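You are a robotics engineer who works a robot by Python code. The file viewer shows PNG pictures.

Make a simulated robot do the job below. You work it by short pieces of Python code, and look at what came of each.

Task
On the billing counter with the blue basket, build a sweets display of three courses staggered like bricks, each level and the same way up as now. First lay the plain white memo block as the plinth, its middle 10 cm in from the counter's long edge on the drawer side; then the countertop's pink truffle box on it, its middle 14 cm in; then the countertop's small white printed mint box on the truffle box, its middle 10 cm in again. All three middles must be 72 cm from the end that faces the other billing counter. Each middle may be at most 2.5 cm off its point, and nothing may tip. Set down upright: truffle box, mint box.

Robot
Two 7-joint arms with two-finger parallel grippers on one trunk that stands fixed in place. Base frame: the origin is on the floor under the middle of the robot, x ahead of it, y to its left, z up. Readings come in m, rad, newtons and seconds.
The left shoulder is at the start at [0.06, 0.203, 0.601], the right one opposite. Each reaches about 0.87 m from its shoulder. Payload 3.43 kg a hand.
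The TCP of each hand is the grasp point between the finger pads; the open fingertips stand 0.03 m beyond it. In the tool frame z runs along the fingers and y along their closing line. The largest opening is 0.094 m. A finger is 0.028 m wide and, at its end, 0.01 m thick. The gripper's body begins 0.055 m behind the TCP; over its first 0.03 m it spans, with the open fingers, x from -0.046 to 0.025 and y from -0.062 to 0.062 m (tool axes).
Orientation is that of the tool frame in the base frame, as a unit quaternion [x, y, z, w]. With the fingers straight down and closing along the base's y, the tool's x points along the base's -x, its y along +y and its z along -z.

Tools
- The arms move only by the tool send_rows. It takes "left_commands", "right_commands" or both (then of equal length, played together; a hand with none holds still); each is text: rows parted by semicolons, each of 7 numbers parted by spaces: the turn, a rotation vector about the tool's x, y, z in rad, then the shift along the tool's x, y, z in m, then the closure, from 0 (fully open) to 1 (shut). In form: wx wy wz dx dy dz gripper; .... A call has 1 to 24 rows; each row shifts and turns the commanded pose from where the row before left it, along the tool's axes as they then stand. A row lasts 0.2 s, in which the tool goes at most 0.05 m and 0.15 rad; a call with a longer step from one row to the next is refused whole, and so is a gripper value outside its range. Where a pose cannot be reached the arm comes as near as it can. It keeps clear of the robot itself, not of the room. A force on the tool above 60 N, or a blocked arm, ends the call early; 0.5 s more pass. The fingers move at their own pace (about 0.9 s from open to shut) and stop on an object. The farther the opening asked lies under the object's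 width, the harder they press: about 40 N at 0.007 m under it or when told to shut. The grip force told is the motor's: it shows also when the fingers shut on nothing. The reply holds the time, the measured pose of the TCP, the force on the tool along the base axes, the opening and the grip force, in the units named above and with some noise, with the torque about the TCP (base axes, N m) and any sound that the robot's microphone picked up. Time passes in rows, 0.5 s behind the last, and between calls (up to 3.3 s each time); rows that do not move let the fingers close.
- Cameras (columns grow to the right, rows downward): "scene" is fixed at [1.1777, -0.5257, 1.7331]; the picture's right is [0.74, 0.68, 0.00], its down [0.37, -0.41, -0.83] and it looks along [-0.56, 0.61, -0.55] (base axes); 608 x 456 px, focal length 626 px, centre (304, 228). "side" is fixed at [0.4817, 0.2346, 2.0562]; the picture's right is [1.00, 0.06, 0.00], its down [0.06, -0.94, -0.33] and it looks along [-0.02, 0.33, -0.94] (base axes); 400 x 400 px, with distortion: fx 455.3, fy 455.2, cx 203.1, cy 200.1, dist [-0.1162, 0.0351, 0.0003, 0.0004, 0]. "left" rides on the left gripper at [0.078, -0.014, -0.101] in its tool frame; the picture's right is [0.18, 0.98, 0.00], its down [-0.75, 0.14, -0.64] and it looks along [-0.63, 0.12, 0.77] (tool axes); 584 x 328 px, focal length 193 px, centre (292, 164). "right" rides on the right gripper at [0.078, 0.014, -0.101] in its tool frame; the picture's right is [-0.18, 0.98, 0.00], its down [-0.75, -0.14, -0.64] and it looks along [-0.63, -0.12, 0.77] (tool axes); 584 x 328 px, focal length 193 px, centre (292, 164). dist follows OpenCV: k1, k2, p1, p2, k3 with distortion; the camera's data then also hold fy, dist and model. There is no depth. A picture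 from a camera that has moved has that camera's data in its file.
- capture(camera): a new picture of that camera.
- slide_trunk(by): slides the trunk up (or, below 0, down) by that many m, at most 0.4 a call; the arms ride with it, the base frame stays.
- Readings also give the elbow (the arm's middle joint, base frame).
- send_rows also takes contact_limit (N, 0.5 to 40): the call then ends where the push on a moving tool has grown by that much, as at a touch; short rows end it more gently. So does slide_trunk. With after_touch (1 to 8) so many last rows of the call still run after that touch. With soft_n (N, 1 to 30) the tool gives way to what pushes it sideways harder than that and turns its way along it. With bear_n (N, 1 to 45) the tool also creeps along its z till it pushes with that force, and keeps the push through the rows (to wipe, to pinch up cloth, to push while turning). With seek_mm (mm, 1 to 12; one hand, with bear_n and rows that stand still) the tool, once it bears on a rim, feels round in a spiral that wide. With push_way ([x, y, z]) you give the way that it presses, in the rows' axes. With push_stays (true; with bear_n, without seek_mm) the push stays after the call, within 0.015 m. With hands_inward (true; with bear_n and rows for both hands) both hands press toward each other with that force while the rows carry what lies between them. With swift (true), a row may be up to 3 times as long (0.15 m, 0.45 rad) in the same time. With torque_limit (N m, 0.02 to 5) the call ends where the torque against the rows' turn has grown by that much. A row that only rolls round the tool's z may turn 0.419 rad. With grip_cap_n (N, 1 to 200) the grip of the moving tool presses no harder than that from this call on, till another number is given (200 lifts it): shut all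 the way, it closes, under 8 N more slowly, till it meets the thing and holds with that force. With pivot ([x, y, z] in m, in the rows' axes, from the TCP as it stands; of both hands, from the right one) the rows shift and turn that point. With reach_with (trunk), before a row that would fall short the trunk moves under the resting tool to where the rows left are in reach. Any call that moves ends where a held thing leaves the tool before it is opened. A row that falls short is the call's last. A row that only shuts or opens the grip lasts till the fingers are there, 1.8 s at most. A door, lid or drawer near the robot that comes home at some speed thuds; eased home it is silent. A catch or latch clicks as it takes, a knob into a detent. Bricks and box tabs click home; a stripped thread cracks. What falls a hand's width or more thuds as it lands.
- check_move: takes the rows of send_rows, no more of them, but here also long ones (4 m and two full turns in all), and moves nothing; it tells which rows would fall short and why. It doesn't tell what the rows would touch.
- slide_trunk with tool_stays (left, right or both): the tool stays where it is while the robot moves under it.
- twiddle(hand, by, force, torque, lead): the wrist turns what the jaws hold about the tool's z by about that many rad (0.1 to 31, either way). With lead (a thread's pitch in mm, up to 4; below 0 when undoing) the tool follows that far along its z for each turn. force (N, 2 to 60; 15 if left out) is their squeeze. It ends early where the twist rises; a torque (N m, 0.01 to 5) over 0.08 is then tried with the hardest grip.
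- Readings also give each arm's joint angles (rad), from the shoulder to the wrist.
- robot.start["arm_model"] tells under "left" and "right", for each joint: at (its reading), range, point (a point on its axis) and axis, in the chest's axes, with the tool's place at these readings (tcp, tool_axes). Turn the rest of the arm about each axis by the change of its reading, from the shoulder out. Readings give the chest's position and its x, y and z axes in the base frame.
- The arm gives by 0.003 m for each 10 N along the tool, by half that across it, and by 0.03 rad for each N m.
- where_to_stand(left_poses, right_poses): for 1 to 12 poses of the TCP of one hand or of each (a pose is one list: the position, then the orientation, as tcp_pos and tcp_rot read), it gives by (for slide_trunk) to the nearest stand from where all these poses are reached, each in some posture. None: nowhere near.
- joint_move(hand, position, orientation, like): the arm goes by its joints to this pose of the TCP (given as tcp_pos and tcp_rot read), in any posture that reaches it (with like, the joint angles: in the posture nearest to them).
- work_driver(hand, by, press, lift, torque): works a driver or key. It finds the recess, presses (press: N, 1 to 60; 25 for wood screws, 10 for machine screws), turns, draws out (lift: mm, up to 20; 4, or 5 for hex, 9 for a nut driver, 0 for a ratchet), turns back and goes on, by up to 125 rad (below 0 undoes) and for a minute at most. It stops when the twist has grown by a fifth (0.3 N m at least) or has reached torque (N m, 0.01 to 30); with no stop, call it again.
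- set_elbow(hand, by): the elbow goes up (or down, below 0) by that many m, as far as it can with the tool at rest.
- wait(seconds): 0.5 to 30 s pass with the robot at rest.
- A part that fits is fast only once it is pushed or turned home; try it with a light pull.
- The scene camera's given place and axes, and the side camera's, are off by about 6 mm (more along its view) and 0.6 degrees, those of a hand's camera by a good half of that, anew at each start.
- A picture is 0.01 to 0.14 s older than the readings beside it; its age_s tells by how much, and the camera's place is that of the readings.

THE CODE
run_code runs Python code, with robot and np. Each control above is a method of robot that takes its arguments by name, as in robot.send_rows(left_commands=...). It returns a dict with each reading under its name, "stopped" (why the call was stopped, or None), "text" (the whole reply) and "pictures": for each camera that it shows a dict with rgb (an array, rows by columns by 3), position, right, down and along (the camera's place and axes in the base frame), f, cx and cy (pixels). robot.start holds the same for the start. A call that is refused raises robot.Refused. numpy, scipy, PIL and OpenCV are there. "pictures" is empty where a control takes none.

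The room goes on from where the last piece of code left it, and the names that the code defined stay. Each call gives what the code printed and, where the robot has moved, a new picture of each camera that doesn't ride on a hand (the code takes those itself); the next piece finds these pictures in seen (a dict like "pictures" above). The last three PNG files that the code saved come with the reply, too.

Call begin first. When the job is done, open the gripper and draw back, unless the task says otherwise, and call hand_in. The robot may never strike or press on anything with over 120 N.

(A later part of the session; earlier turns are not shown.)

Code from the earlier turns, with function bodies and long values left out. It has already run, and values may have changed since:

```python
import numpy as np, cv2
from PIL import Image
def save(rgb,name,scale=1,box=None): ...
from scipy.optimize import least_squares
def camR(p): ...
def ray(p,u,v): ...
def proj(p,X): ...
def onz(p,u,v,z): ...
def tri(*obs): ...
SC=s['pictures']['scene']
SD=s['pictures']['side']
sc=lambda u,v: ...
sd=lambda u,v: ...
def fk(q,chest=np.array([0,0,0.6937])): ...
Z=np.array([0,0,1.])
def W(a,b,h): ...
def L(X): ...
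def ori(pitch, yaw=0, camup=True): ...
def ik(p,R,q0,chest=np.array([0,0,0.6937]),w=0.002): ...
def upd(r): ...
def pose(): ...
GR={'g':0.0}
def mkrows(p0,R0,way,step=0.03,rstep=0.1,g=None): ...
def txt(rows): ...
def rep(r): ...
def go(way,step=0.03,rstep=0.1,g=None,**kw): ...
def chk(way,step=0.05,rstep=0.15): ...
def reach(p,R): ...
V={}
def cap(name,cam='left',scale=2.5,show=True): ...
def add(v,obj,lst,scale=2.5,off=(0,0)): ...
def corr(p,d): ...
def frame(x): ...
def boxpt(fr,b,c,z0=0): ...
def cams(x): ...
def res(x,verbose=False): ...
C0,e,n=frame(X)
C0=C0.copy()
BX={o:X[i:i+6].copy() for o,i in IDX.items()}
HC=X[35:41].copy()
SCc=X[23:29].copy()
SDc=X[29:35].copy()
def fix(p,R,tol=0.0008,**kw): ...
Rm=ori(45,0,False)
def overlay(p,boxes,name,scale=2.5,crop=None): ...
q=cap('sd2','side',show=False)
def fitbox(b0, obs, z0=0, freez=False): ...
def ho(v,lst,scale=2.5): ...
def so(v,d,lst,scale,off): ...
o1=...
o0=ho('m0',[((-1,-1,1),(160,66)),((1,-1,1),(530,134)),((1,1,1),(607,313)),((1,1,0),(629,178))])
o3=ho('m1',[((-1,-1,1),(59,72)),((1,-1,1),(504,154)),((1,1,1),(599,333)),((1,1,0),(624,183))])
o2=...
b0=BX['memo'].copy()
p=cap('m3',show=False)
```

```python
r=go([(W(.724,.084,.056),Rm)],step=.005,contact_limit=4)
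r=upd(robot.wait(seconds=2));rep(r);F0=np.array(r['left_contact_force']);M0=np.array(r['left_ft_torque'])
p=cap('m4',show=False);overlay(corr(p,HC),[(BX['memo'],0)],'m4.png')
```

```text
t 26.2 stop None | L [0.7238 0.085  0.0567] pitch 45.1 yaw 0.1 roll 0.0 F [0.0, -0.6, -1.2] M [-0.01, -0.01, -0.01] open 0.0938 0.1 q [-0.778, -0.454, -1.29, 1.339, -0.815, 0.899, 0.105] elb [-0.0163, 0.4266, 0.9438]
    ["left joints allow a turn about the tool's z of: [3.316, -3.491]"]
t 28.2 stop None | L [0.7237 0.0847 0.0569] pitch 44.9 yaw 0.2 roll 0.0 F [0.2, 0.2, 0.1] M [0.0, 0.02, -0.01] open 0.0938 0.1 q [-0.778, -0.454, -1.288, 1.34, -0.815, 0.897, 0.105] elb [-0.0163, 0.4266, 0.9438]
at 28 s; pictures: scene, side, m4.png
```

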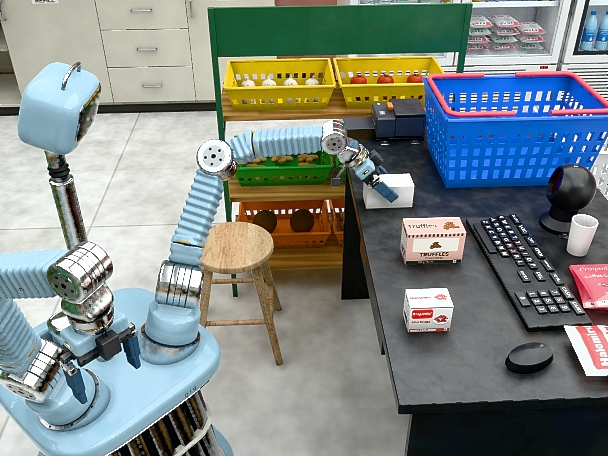

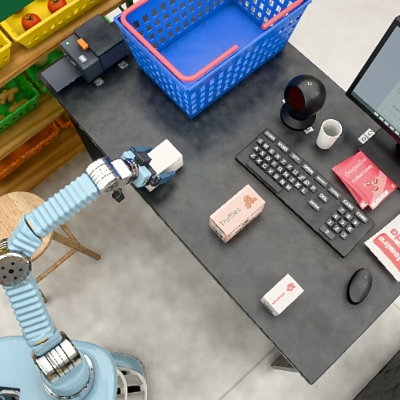

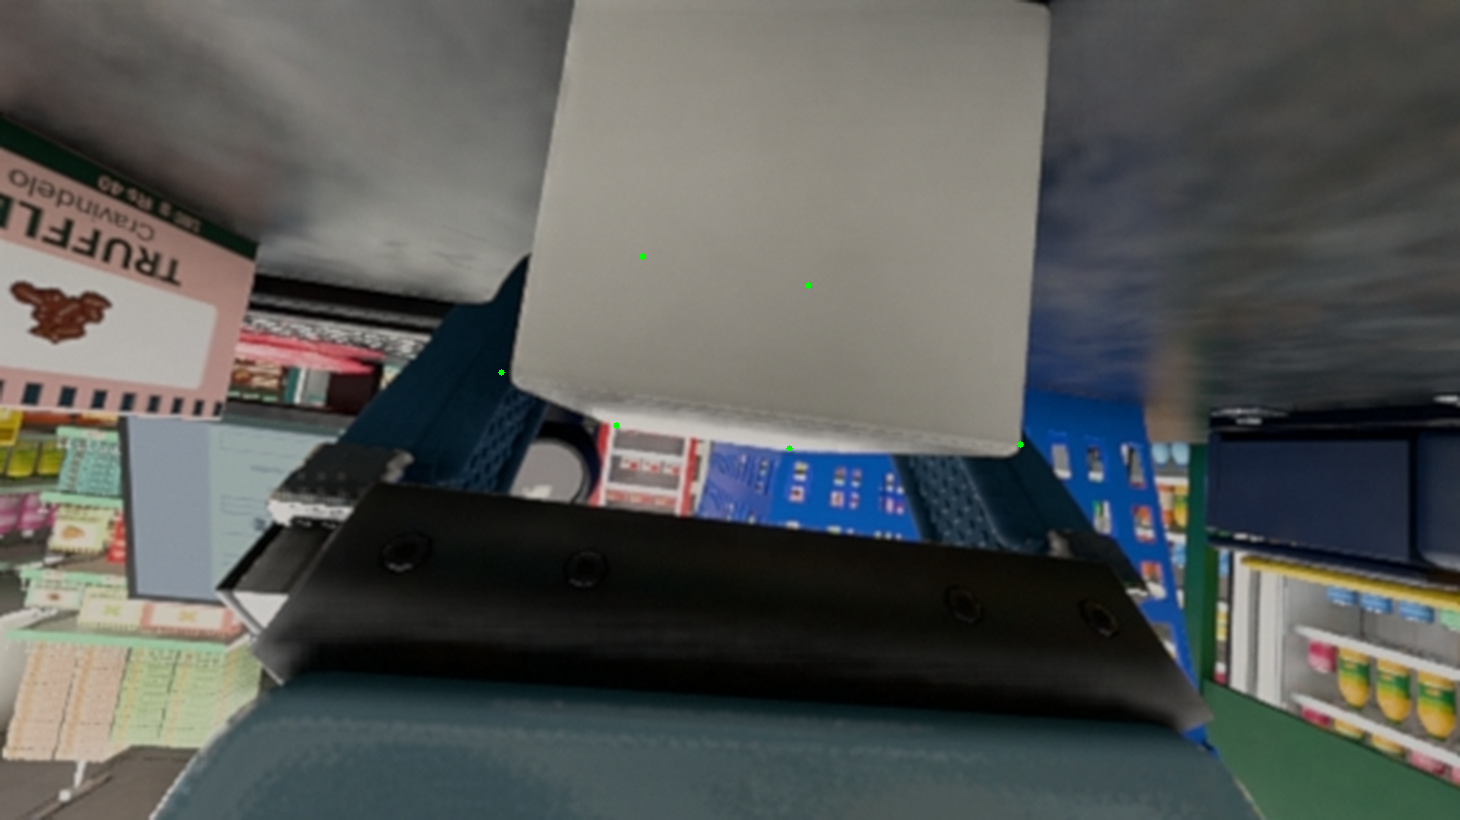

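```python
def grip(g,capn=None,N=3):
    GR['g']=g;kw={} if capn is None else dict(grip_cap_n=capn)
    r=upd(robot.send_rows(left_commands=txt([[0]*6+[g]]*N),**kw));rep(r);return r
def weigh(F0,M0,t=3):
    r=upd(robot.wait(seconds=t));rep(r)
    F=np.array(r['left_contact_force'])-F0;M=np.array(r['left_ft_torque'])-M0
    print('dF',F,'dM',M,'com off a,b',np.cross(F,M)@e/(F@F),np.cross(F,M)@n/(F@F));return F,M
grip(1.0,30,5)
pg,Rg=pose();print(L(pg))
go([(pg+Z*.02,Rm)],step=.005)
weigh(F0,M0)
cap('m5')
```

```text
t 30.2 stop None | L [0.7239 0.0848 0.0569] pitch 45.1 yaw 0.2 roll -0.0 F [1.7, 1.3, 2.6] M [-0.13, 0.16, -0.04] open 0.0744 27.4 q [-0.78, -0.454, -1.29, 1.339, -0.815, 0.899, 0.105] elb [-0.0163, 0.4266, 0.9438]
    ["left joints allow a turn about the tool's z of: [3.316, -3.491]"]
[0.7239 0.0848 0.0569]
t 31.5 stop None | L [0.723  0.0857 0.0761] pitch 44.8 yaw 0.1 roll 0.0 F [-0.3, 0.6, -3.7] M [0.0, 0.03, 0.0] open 0.0744 26.8 q [-0.799, -0.438, -1.285, 1.279, -0.798, 0.946, 0.084] elb [-0.0096, 0.4237, 0.947]
    ["left joints allow a turn about the tool's z of: [3.142, -3.316]"]
t 34.5 stop None | L [0.7234 0.0855 0.076 ] pitch 44.8 yaw 0.2 roll -0.0 F [0.1, -0.1, -3.1] M [-0.04, 0.03, 0.03] open 0.0744 27.0 q [-0.798, -0.438, -1.285, 1.281, -0.798, 0.944, 0.084] elb [-0.0096, 0.4237, 0.947]
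dF [-0.1 -0.3 -3.2] dM [-0.04  0.01  0.04] com off a,b 0.007687061595005951 0.010374007055242237
at 35 s; pictures: scene, side, m5.png
```

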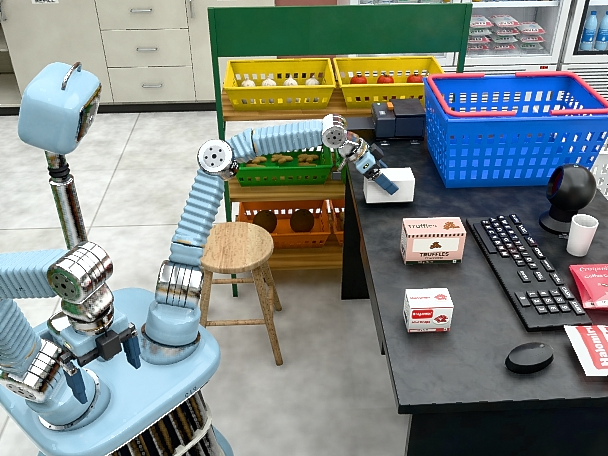

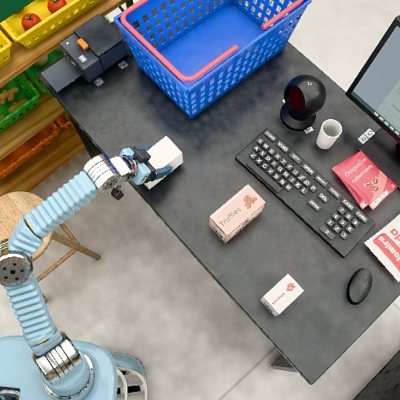

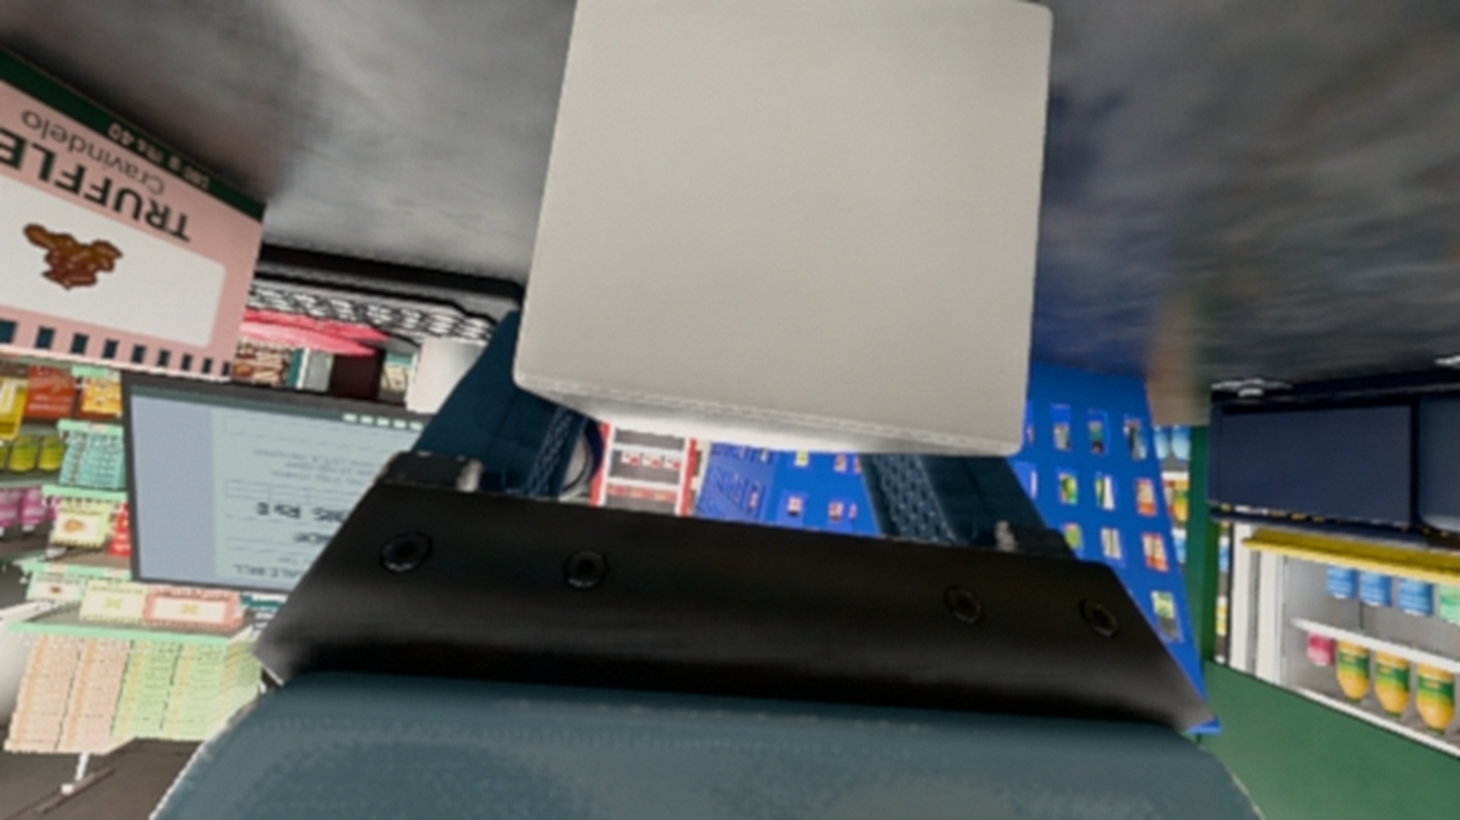

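```python
save(seen['side']['rgb'],'z1.png',10,(110,120,200,210))
save(seen['scene']['rgb'],'z2.png',9,(325,125,435,220))
im=np.clip(np.asarray(V['m5']['rgb']).astype(float)/255,0,1)**0.6*255
save(im,'z3.png',4.5,(140,90,450,240))
```

```text
at 35 s; pictures: z1.png, z2.png, z3.png
```

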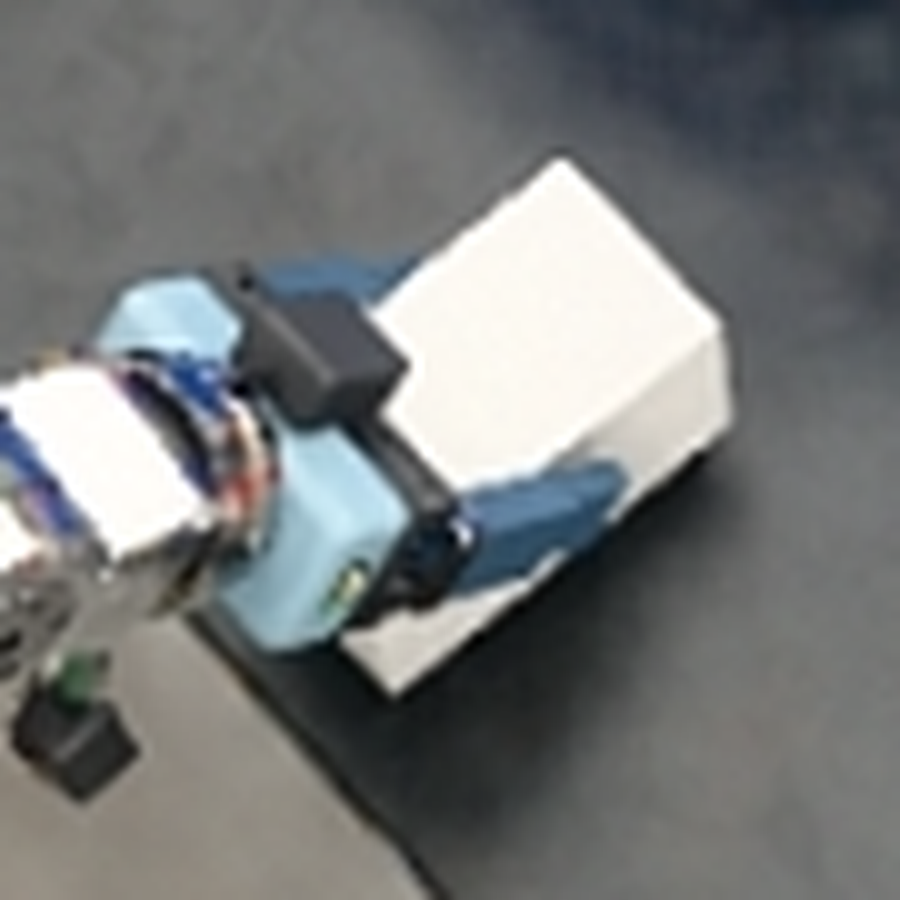

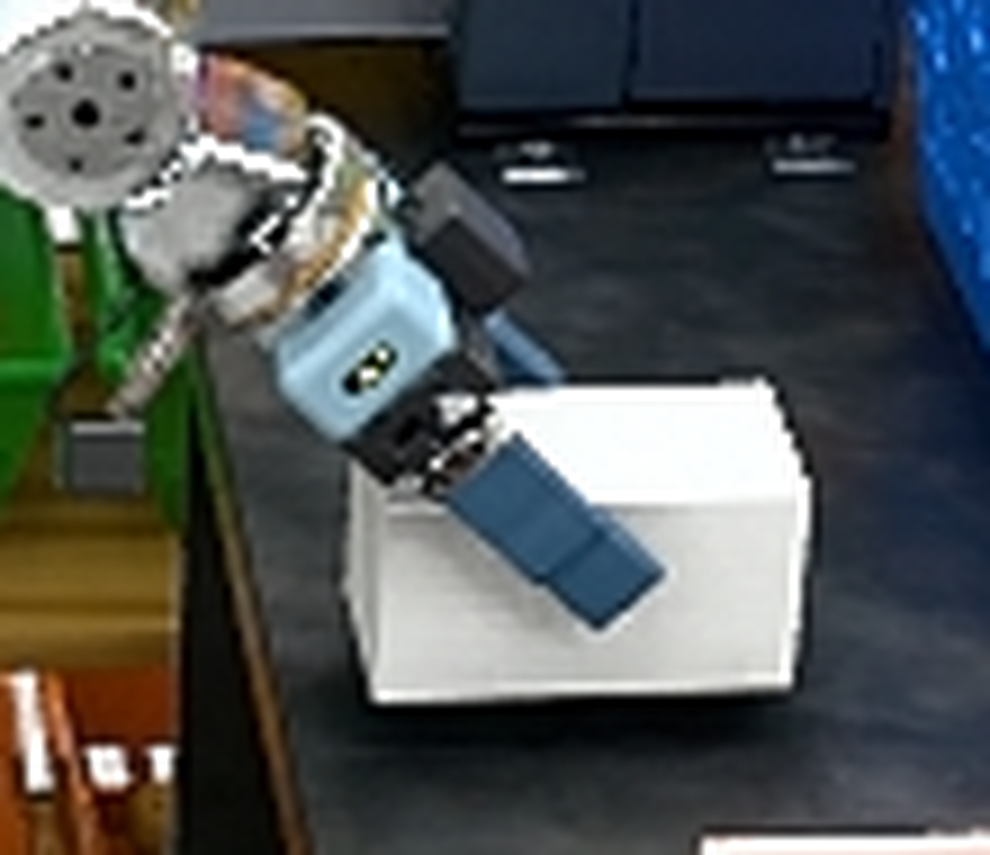

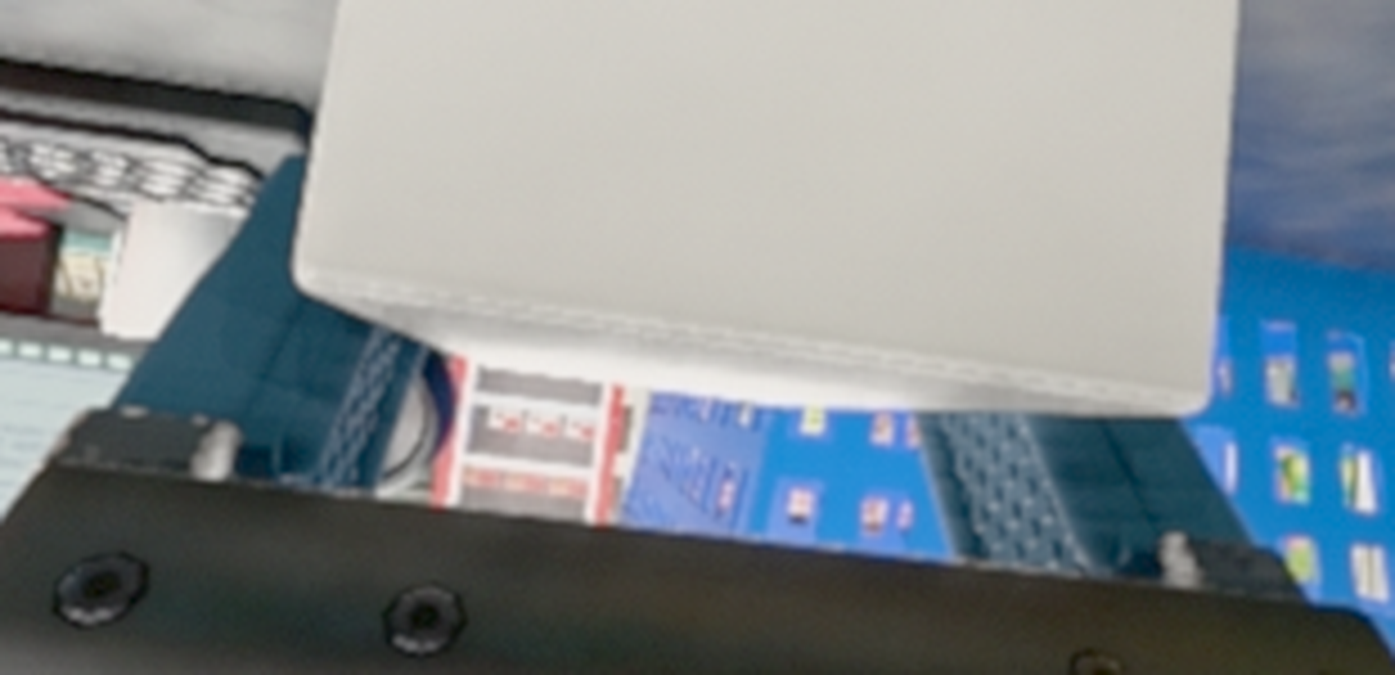

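```python
go([(W(.720,.0972,.070),Rm)],step=.005)
fix(W(.720,.0972,.066),Rm,step=.003)
r=go([(W(.720,.0972,.052),Rm)],step=.0015,contact_limit=4)
r=upd(robot.wait(seconds=1));rep(r)
```

```text
t 35.5 stop None | L [0.7211 0.0976 0.0707] pitch 44.9 yaw -0.3 roll -0.0 F [0.0, -0.7, -3.4] M [0.0, 0.03, 0.02] open 0.0744 27.0 q [-0.883, -0.44, -1.358, 1.25, -0.803, 0.944, 0.079] elb [-0.0022, 0.4341, 0.9431]
    ["left joints allow a turn about the tool's z of: [3.142, -3.316]"]
t 36.4 stop None | L [0.7196 0.0964 0.0651] pitch 45.3 yaw 0.0 roll 0.2 F [0.5, -0.1, -3.2] M [-0.02, 0.02, 0.02] open 0.0744 27.2 q [-0.876, -0.436, -1.363, 1.271, -0.808, 0.929, 0.091] elb [-0.0008, 0.4304, 0.9427]
    ["left joints allow a turn about the tool's z of: [3.142, -3.316]"]
t 38.7 stop stopped in row 9 (left hand): the force on the tool changed by as much as was asked; the commanded pose now lies on the row's line, as far along as the tool got | L [0.7196 0.0973 0.0578] pitch 45.0 yaw -0.2 roll -0.0 F [1.1, 0.2, -2.5] M [0.0, 0.0, -0.01] open 0.0744 27.2 q [-0.862, -0.442, -1.363, 1.297, -0.81, 0.902, 0.098] elb [-0.0022, 0.4309, 0.9428]
    ["left joints allow a turn about the tool's z of: [3.316, -3.316]", "stopped in row 9 (left hand): the force on the tool changed by as much as was asked; the commanded pose now lies on the row's line, as far along as the tool got"]
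t 39.7 stop None | L [0.7196 0.0973 0.0579] pitch 45.0 yaw -0.2 roll -0.0 F [1.0, 0.2, -3.2] M [-0.03, 0.0, -0.02] open 0.0744 27.4 q [-0.862, -0.442, -1.361, 1.297, -0.81, 0.902, 0.098] elb [-0.0022, 0.4309, 0.9428]
at 40 s; pictures: scene, side
```

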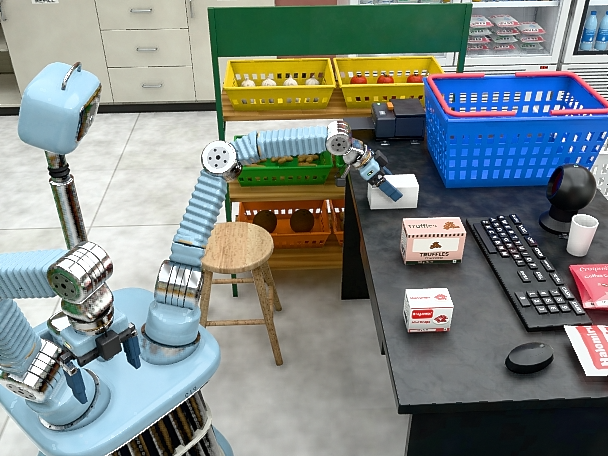

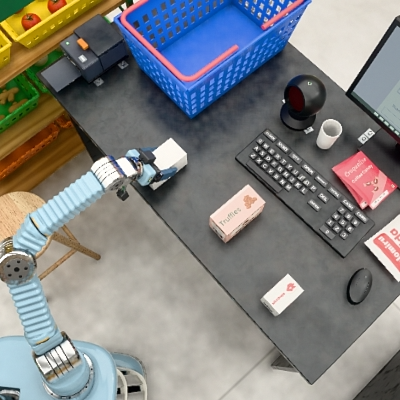

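```python
p,R=pose()
go([(p-Z*.001,R)],step=.001)
r=upd(robot.wait(seconds=.6));rep(r)
grip(0.0,None,4)
go([(W(.720,.035,.118),Rm)],step=.01)
go([(W(.66,-.035,.125),ori(50,0,False))],step=.02)
BX['memo'][:3]=[.72,.101,0]
p=cap('m6',show=False);overlay(corr(p,HC),[(b,0) for b in BX.values()],'m6.png')
q=cap('sd3','side',show=False)
overlay(corr(q,SDc),[(b,0) for b in BX.values()],'sd3.png',4,(90,90,340,340))
```

```text
t 40.2 stop None | L [0.7195 0.0968 0.0578] pitch 45.0 yaw -0.2 roll -0.0 F [0.8, 0.8, -0.1] M [-0.08, 0.05, -0.01] open 0.0744 27.2 q [-0.859, -0.442, -1.36, 1.299, -0.81, 0.902, 0.098] elb [-0.0022, 0.4309, 0.9428]
    ["left joints allow a turn about the tool's z of: [3.316, -3.316]"]
t 40.8 stop None | L [0.7195 0.0968 0.0577] pitch 45.1 yaw -0.1 roll 0.1 F [1.5, 0.6, 1.0] M [-0.13, 0.1, -0.01] open 0.0744 26.5 q [-0.86, -0.442, -1.361, 1.297, -0.81, 0.904, 0.098] elb [-0.0022, 0.4309, 0.9428]
t 42.0 stop None | L [0.7194 0.0979 0.0561] pitch 45.0 yaw -0.2 roll -0.0 F [-0.1, -0.2, 0.6] M [0.01, -0.01, 0.01] open 0.0939 0.0 q [-0.86, -0.443, -1.361, 1.3, -0.81, 0.899, 0.099] elb [-0.0022, 0.4309, 0.9428]
    ["left joints allow a turn about the tool's z of: [3.316, -3.316]"]
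t 44.2 stop None | L [0.72   0.0339 0.1178] pitch 44.9 yaw -0.2 roll -0.1 F [-0.3, 0.5, 0.3] M [0.0, 0.05, 0.04] open 0.0939 0.0 q [-0.504, -0.457, -0.958, 1.344, -0.778, 1.038, 0.089] elb [-0.0427, 0.3917, 0.9628]
    ["left joints allow a turn about the tool's z of: [3.316, -3.316]"]
t 45.6 stop None | L [ 0.661  -0.0346  0.1249] pitch 49.6 yaw 0.7 roll 0.4 F [0.9, -0.1, 0.6] M [0.02, 0.01, 0.04] open 0.0939 0.0 q [-0.262, -0.517, -0.576, 1.566, -0.85, 1.176, 0.304] elb [-0.0707, 0.3622, 0.9685]
    ["left joints allow a turn about the tool's z of: [3.491, -3.84]"]
at 46 s; pictures: scene, side, m6.png, sd3.png
```

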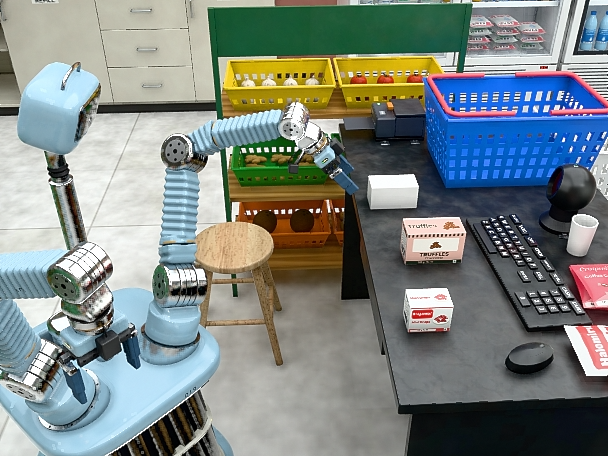

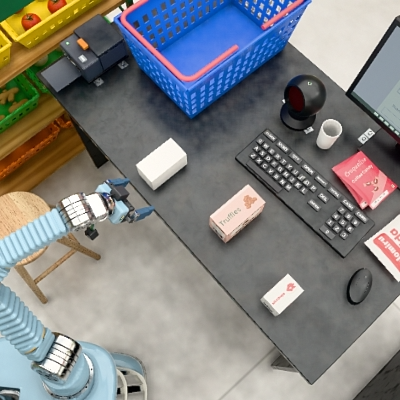

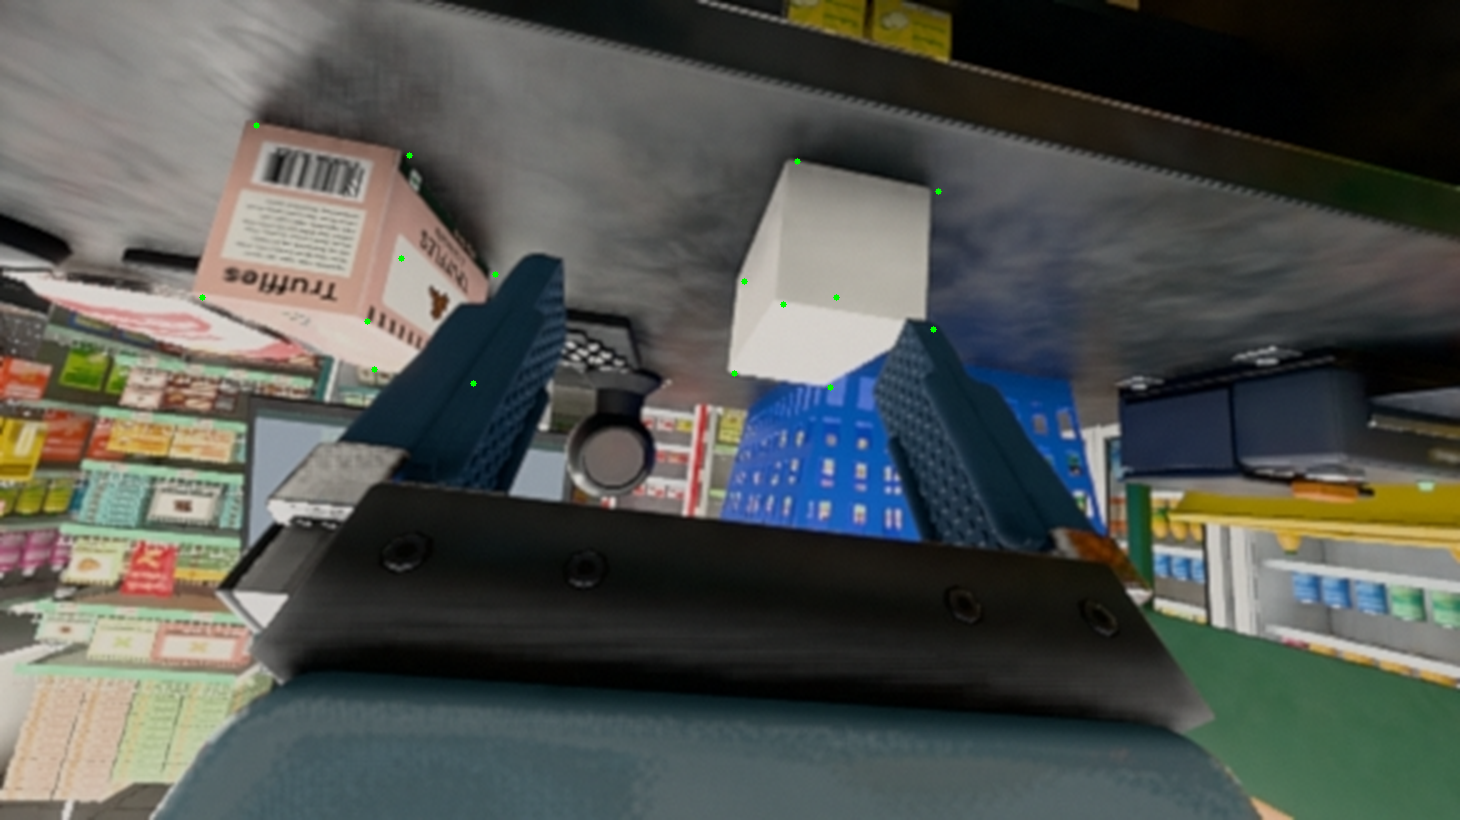

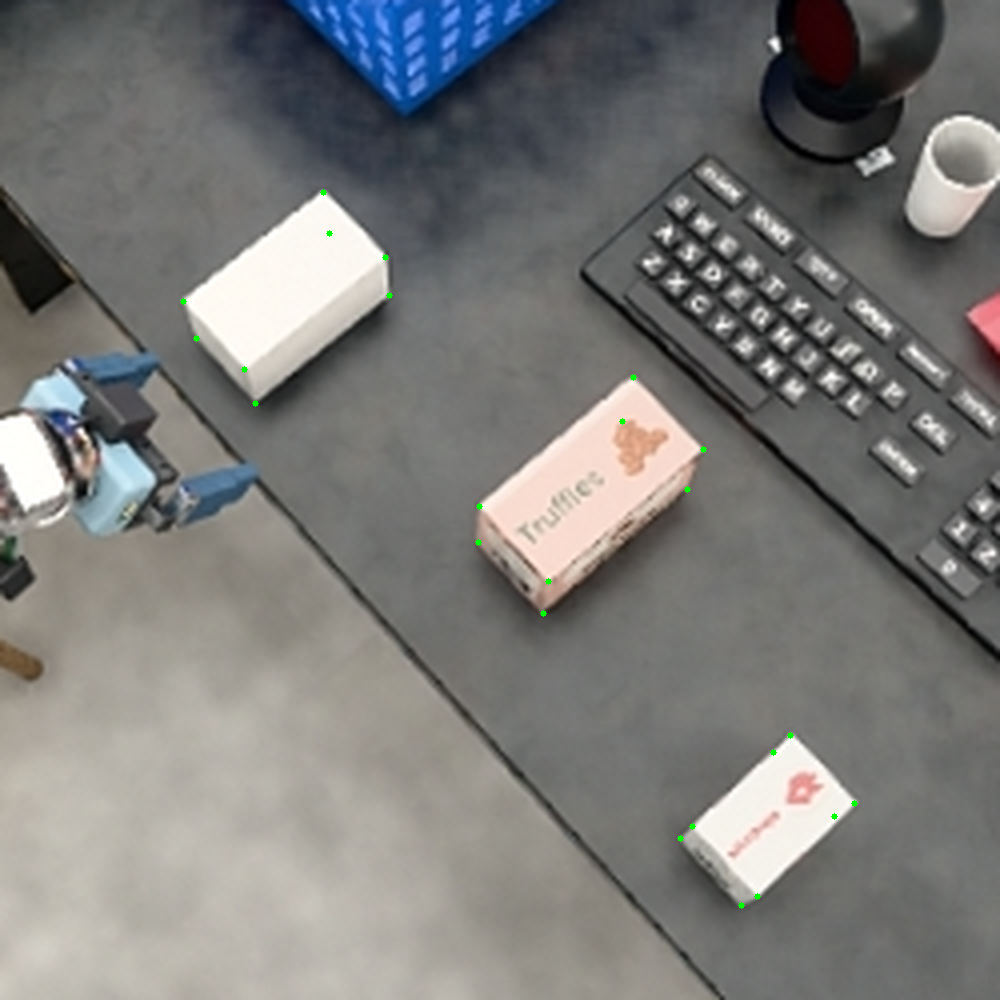

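```python
Rt=ori(30,0,False)
way=[(W(.4626,-.01,.14),ori(38,0,False)),(W(.4626,.045,.126),Rt)]
chk(way+[(W(.4626,.1365,.073),Rt),(W(.4626,.1365,.16),Rt),(W(.72,.118,.16),Rt)])
go(way,step=.025)
r=upd(robot.wait(seconds=.6))
p=cap('t0',show=False);overlay(corr(p,HC),[(b,0) for b in BX.values()],'t0.png')
```

```text
every row is in reach
t 48.5 stop None | L [0.4607 0.0446 0.1269] pitch 30.6 yaw -0.1 roll -0.3 F [-0.2, 0.0, -1.2] M [0.0, -0.02, 0.01] open 0.0939 0.0 q [-0.12, -0.188, -0.321, 1.709, -1.168, 0.744, 0.944] elb [0.0318, 0.3339, 1.0141]
    ["left joints allow a turn about the tool's z of: [4.014, -2.094]"]
at 49 s; pictures: scene, side, t0.png
```

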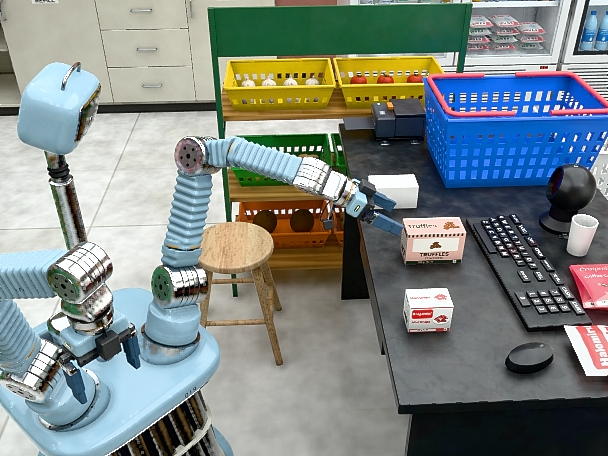

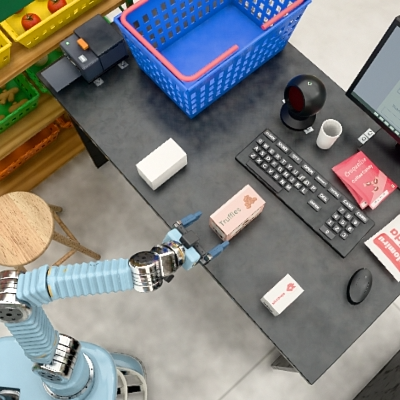

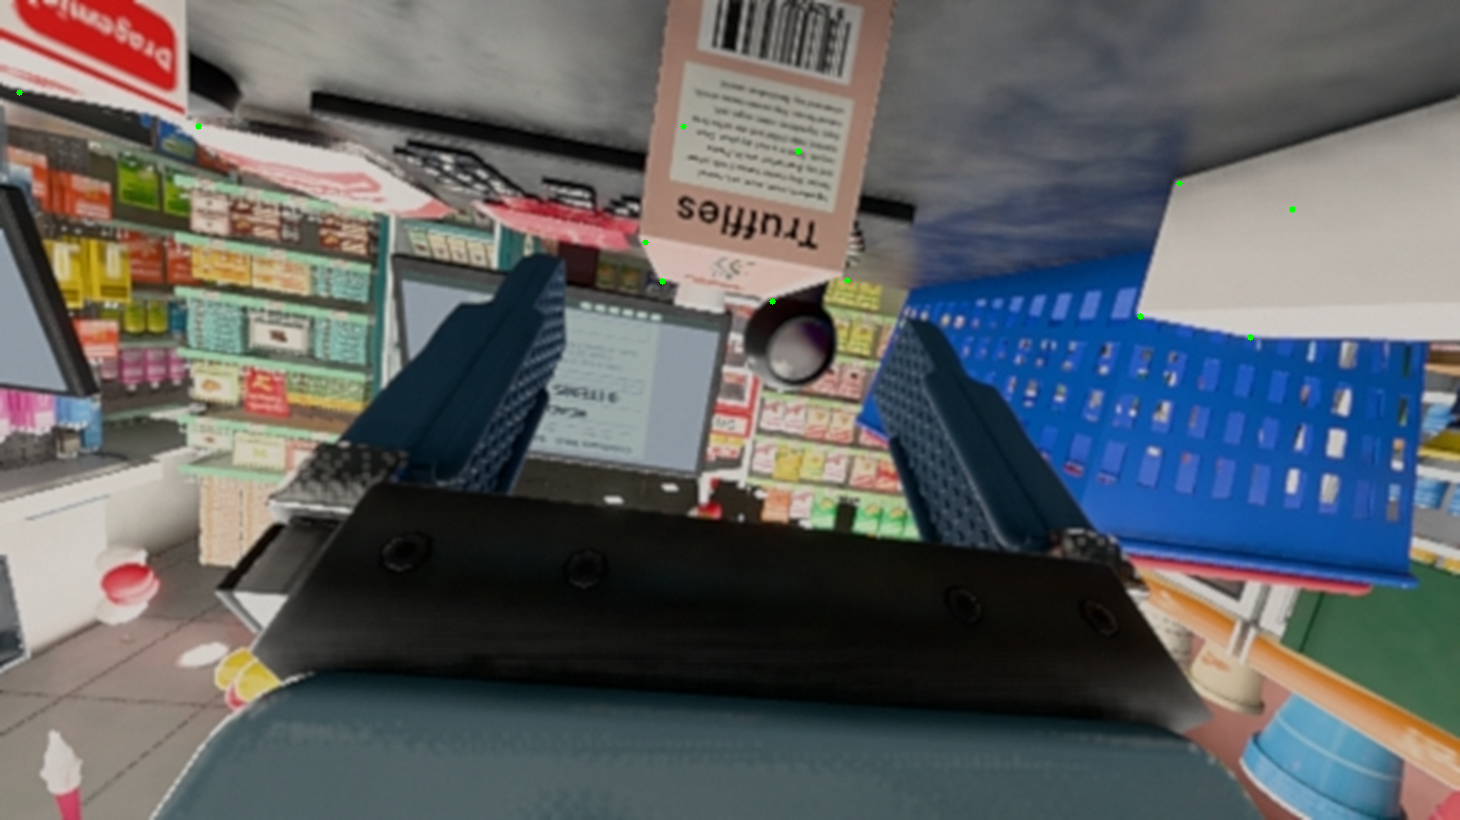

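```python
go([(W(.4615,.052,.122),Rt)],step=.005)
r=go([(W(.4615,.136,.074),Rt)],step=.005,contact_limit=3)
r=upd(robot.wait(seconds=3));rep(r);F0=np.array(r['left_contact_force']);M0=np.array(r['left_ft_torque'])
p=cap('t1',show=False);overlay(corr(p,HC),[(b,0) for b in BX.values()],'t1.png')
q=cap('sc1','scene',show=False);save(q['rgb'],'sc1.png',6,(320,160,490,290))
```

```text
t 49.9 stop None | L [0.4613 0.0522 0.1213] pitch 29.9 yaw -0.2 roll 0.1 F [0.0, 0.5, 0.2] M [0.03, -0.03, 0.02] open 0.0939 0.0 q [-0.11, -0.173, -0.332, 1.71, -1.19, 0.712, 0.96] elb [0.0374, 0.3344, 1.0125]
    ["left joints allow a turn about the tool's z of: [4.014, -2.094]"]
t 54.4 stop None | L [0.4598 0.1344 0.0728] pitch 30.0 yaw 0.3 roll 0.2 F [0.0, 0.7, -0.4] M [0.01, 0.01, 0.03] open 0.0939 0.0 q [-0.007, 0.077, -0.463, 1.543, -1.033, 0.48, 0.878] elb [0.1198, 0.3355, 1.01]
    ["left joints allow a turn about the tool's z of: [3.84, -2.094]"]
t 57.4 stop None | L [0.4598 0.1342 0.0727] pitch 30.0 yaw 0.3 roll 0.2 F [-0.6, 0.1, 0.2] M [-0.02, 0.0, 0.01] open 0.0939 0.0 q [-0.007, 0.077, -0.463, 1.543, -1.033, 0.478, 0.88] elb [0.1198, 0.3355, 1.01]
at 57 s; pictures: scene, side, t1.png, sc1.png
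```

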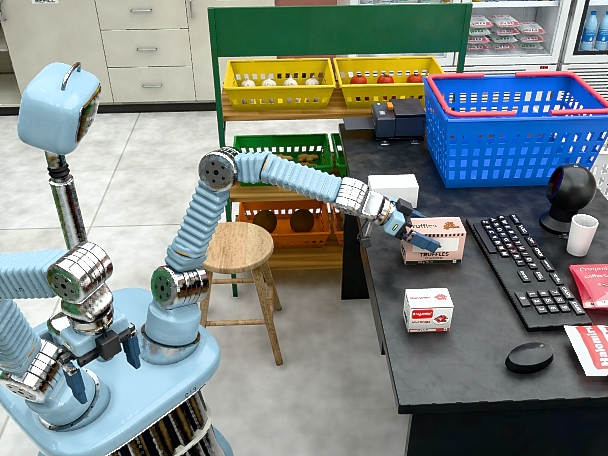

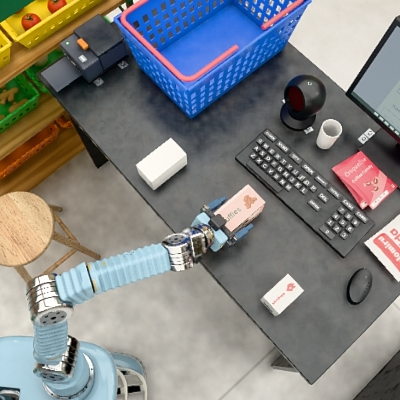

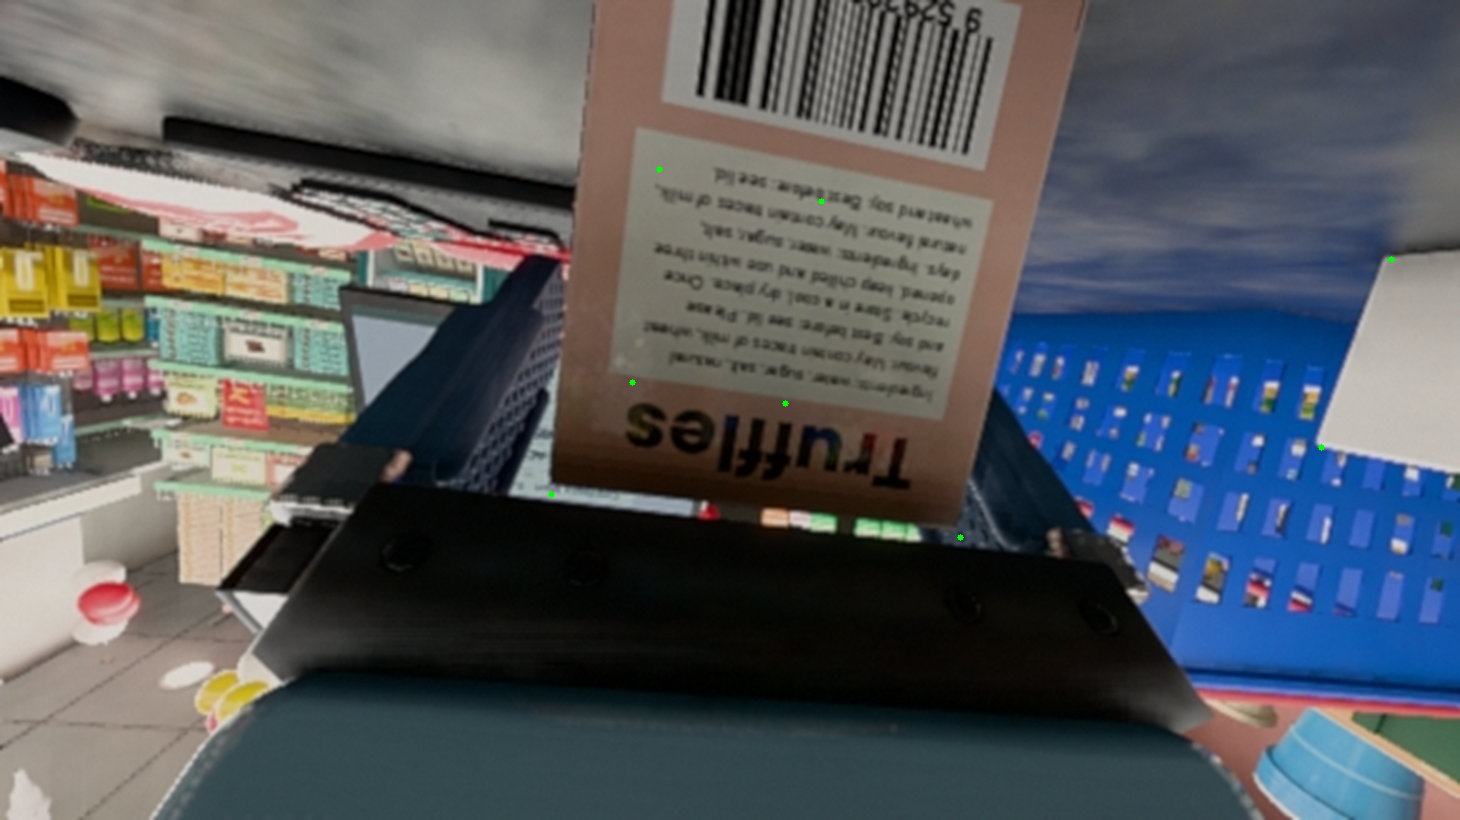

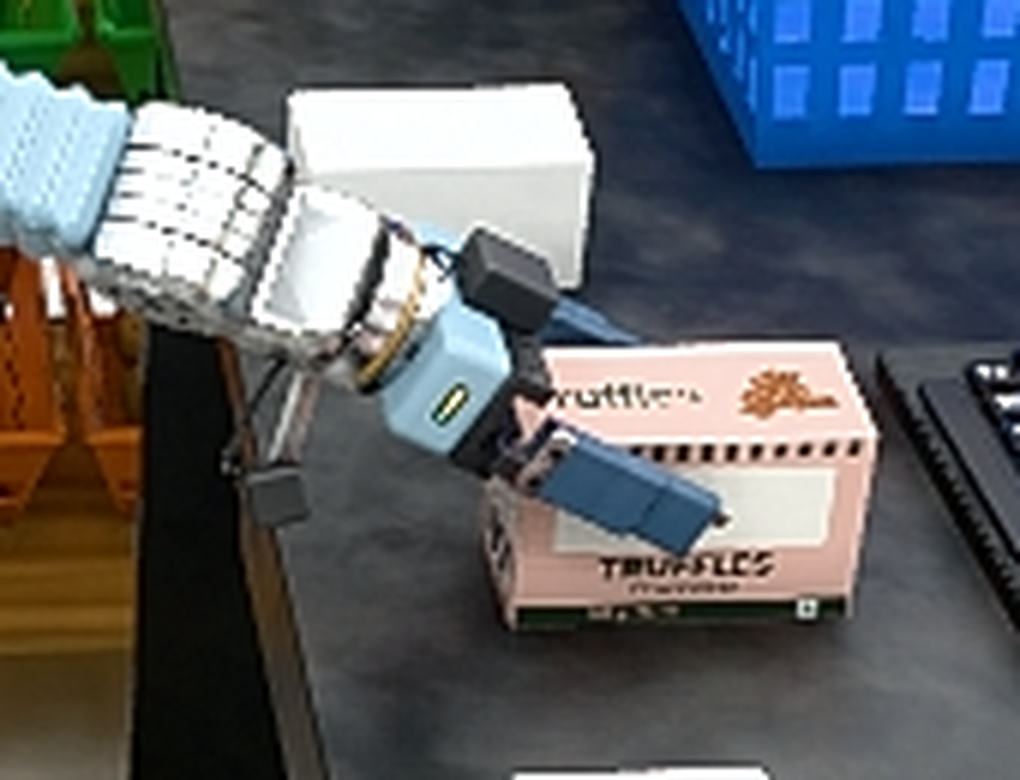

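```python
r=go([(W(.4625,.138,.0735),Rt)],step=.002,contact_limit=3)
grip(1.0,20,5)
pg,Rg=pose();print(L(pg));cap('t2',show=False)
go([(pg+Z*.015,Rg)],step=.004)
weigh(F0,M0,4)
cap('t3')
q=cap('sc2','scene',show=False);save(q['rgb'],'sc2.png',6,(320,160,490,290))
```

```text
t 58.4 stop None | L [0.4646 0.1387 0.074 ] pitch 30.1 yaw -0.1 roll 0.2 F [0.7, -0.2, -0.8] M [-0.02, 0.01, 0.0] open 0.0939 0.1 q [0.009, 0.08, -0.463, 1.532, -0.991, 0.464, 0.833] elb [0.1194, 0.3374, 1.0044]
    ["left joints allow a turn about the tool's z of: [3.84, -3.665]"]
t 60.5 stop None | L [0.4644 0.1391 0.0743] pitch 30.1 yaw -0.2 roll -0.1 F [-0.1, -0.1, 0.0] M [0.08, 0.04, -0.01] open 0.073 19.0 q [0.009, 0.082, -0.463, 1.532, -0.993, 0.463, 0.836] elb [0.1194, 0.3374, 1.0044]
    ["left joints allow a turn about the tool's z of: [3.84, -3.665]"]
[0.4644 0.1391 0.0743]
t 61.7 stop None | L [0.4642 0.1386 0.0887] pitch 30.3 yaw -0.2 roll -0.2 F [0.9, 0.8, -2.7] M [-0.06, 0.07, -0.02] open 0.073 18.9 q [0.01, 0.073, -0.447, 1.492, -0.935, 0.499, 0.77] elb [0.1176, 0.3334, 1.0065]
    ["left joints allow a turn about the tool's z of: [3.665, -2.269]"]
t 65.7 stop None | L [0.4643 0.1387 0.0884] pitch 30.2 yaw -0.0 roll -0.1 F [0.3, 0.3, -0.8] M [-0.05, 0.03, 0.03] open 0.073 18.8 q [0.01, 0.073, -0.449, 1.494, -0.935, 0.499, 0.77] elb [0.1176, 0.3334, 1.0065]
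dF [ 0.9  0.2 -1. ] dM [-0.03  0.03  0.02] com off a,b -0.008361605928611626 0.017604625672044964
at 66 s; pictures: scene, side, t3.png, sc2.png
```

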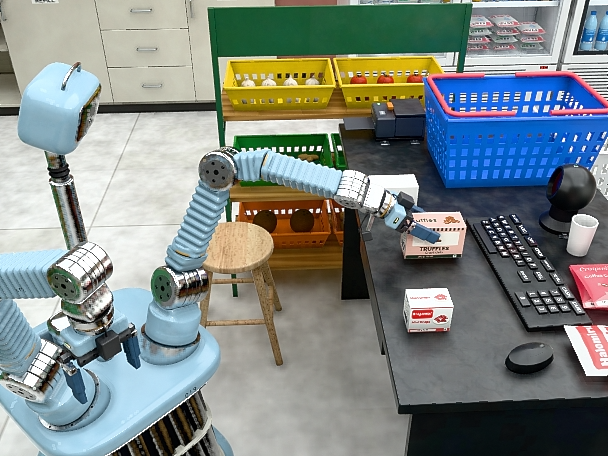

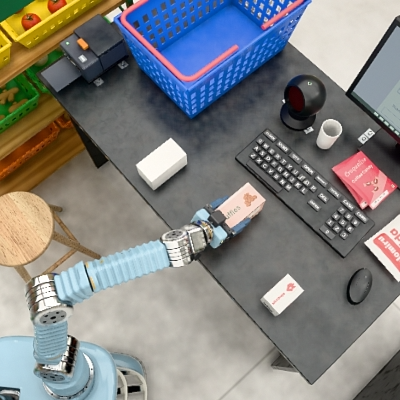

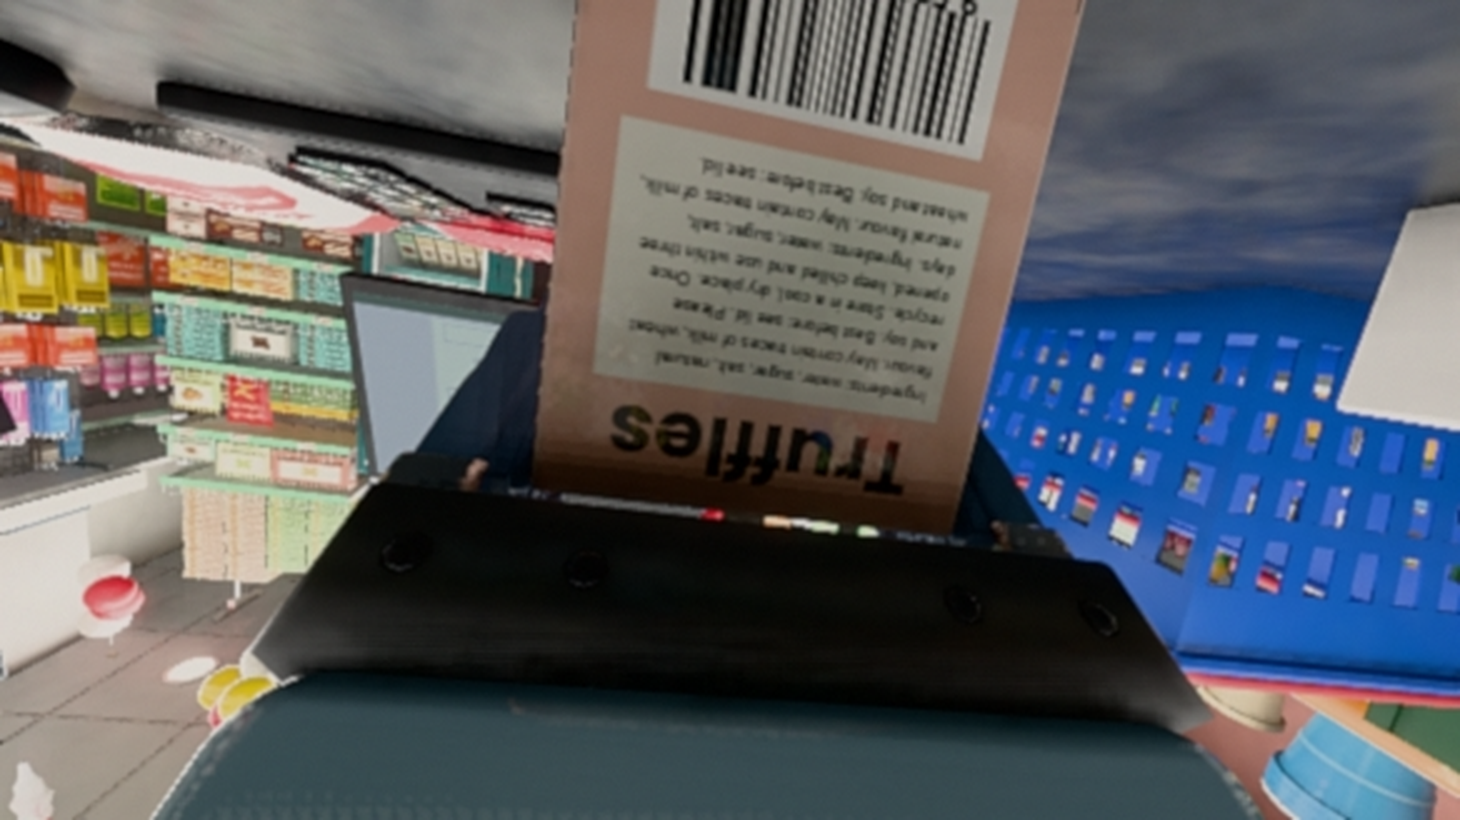

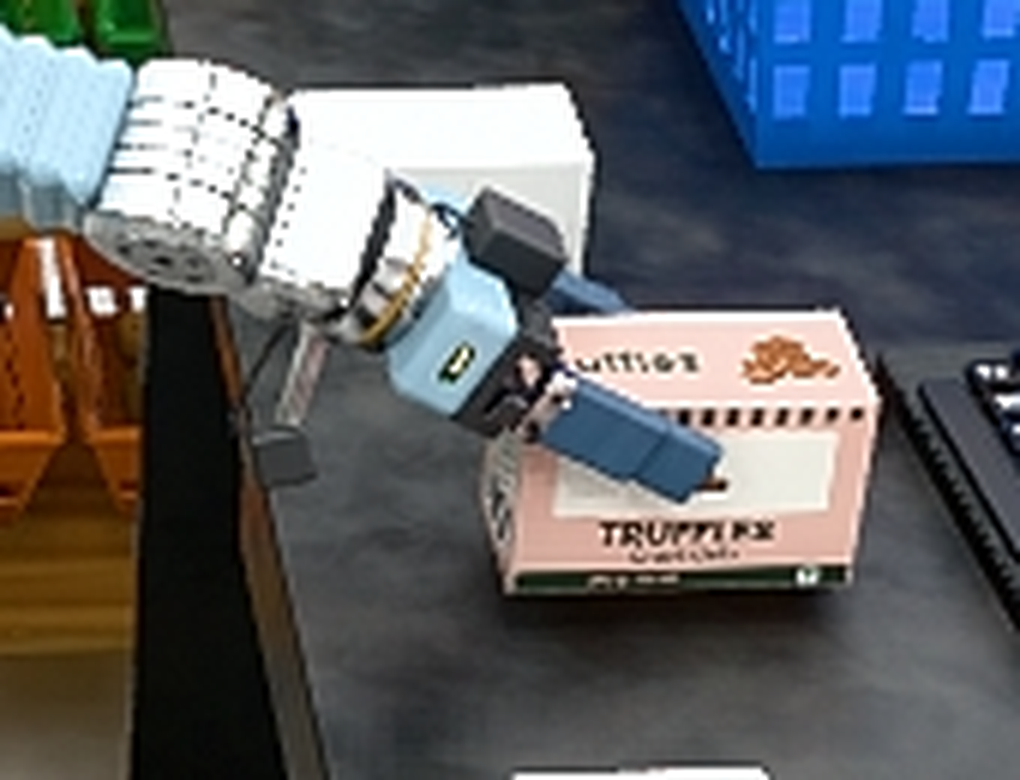

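```python
Xb,err=tri((corr(SC,SCc),1118/2.5,293/2.5),(corr(SD,SDc),570/3,262/3));print('basket rim corner',L(Xb),err)
way=[(W(.464,.12,.168),Rt),(W(.60,.112,.168),Rt)]
chk(way+[(W(.72,.1196,.168),Rt)])
go(way,step=.012)
cap('t4')
```

```text
basket rim corner [0.7605 0.2471 0.2369] [0.0044, 0.0044]
every row is in reach
t 69.8 stop None | L [0.6005 0.1117 0.1699] pitch 29.8 yaw -0.1 roll -0.1 F [0.8, -0.6, -1.0] M [-0.05, 0.05, 0.01] open 0.073 19.1 q [0.08, -0.077, -0.572, 1.307, -0.396, 0.625, 0.093] elb [0.0622, 0.3375, 1.0111]
    ["left joints allow a turn about the tool's z of: [3.491, -2.967]"]
at 70 s; pictures: scene, side, t4.png
```

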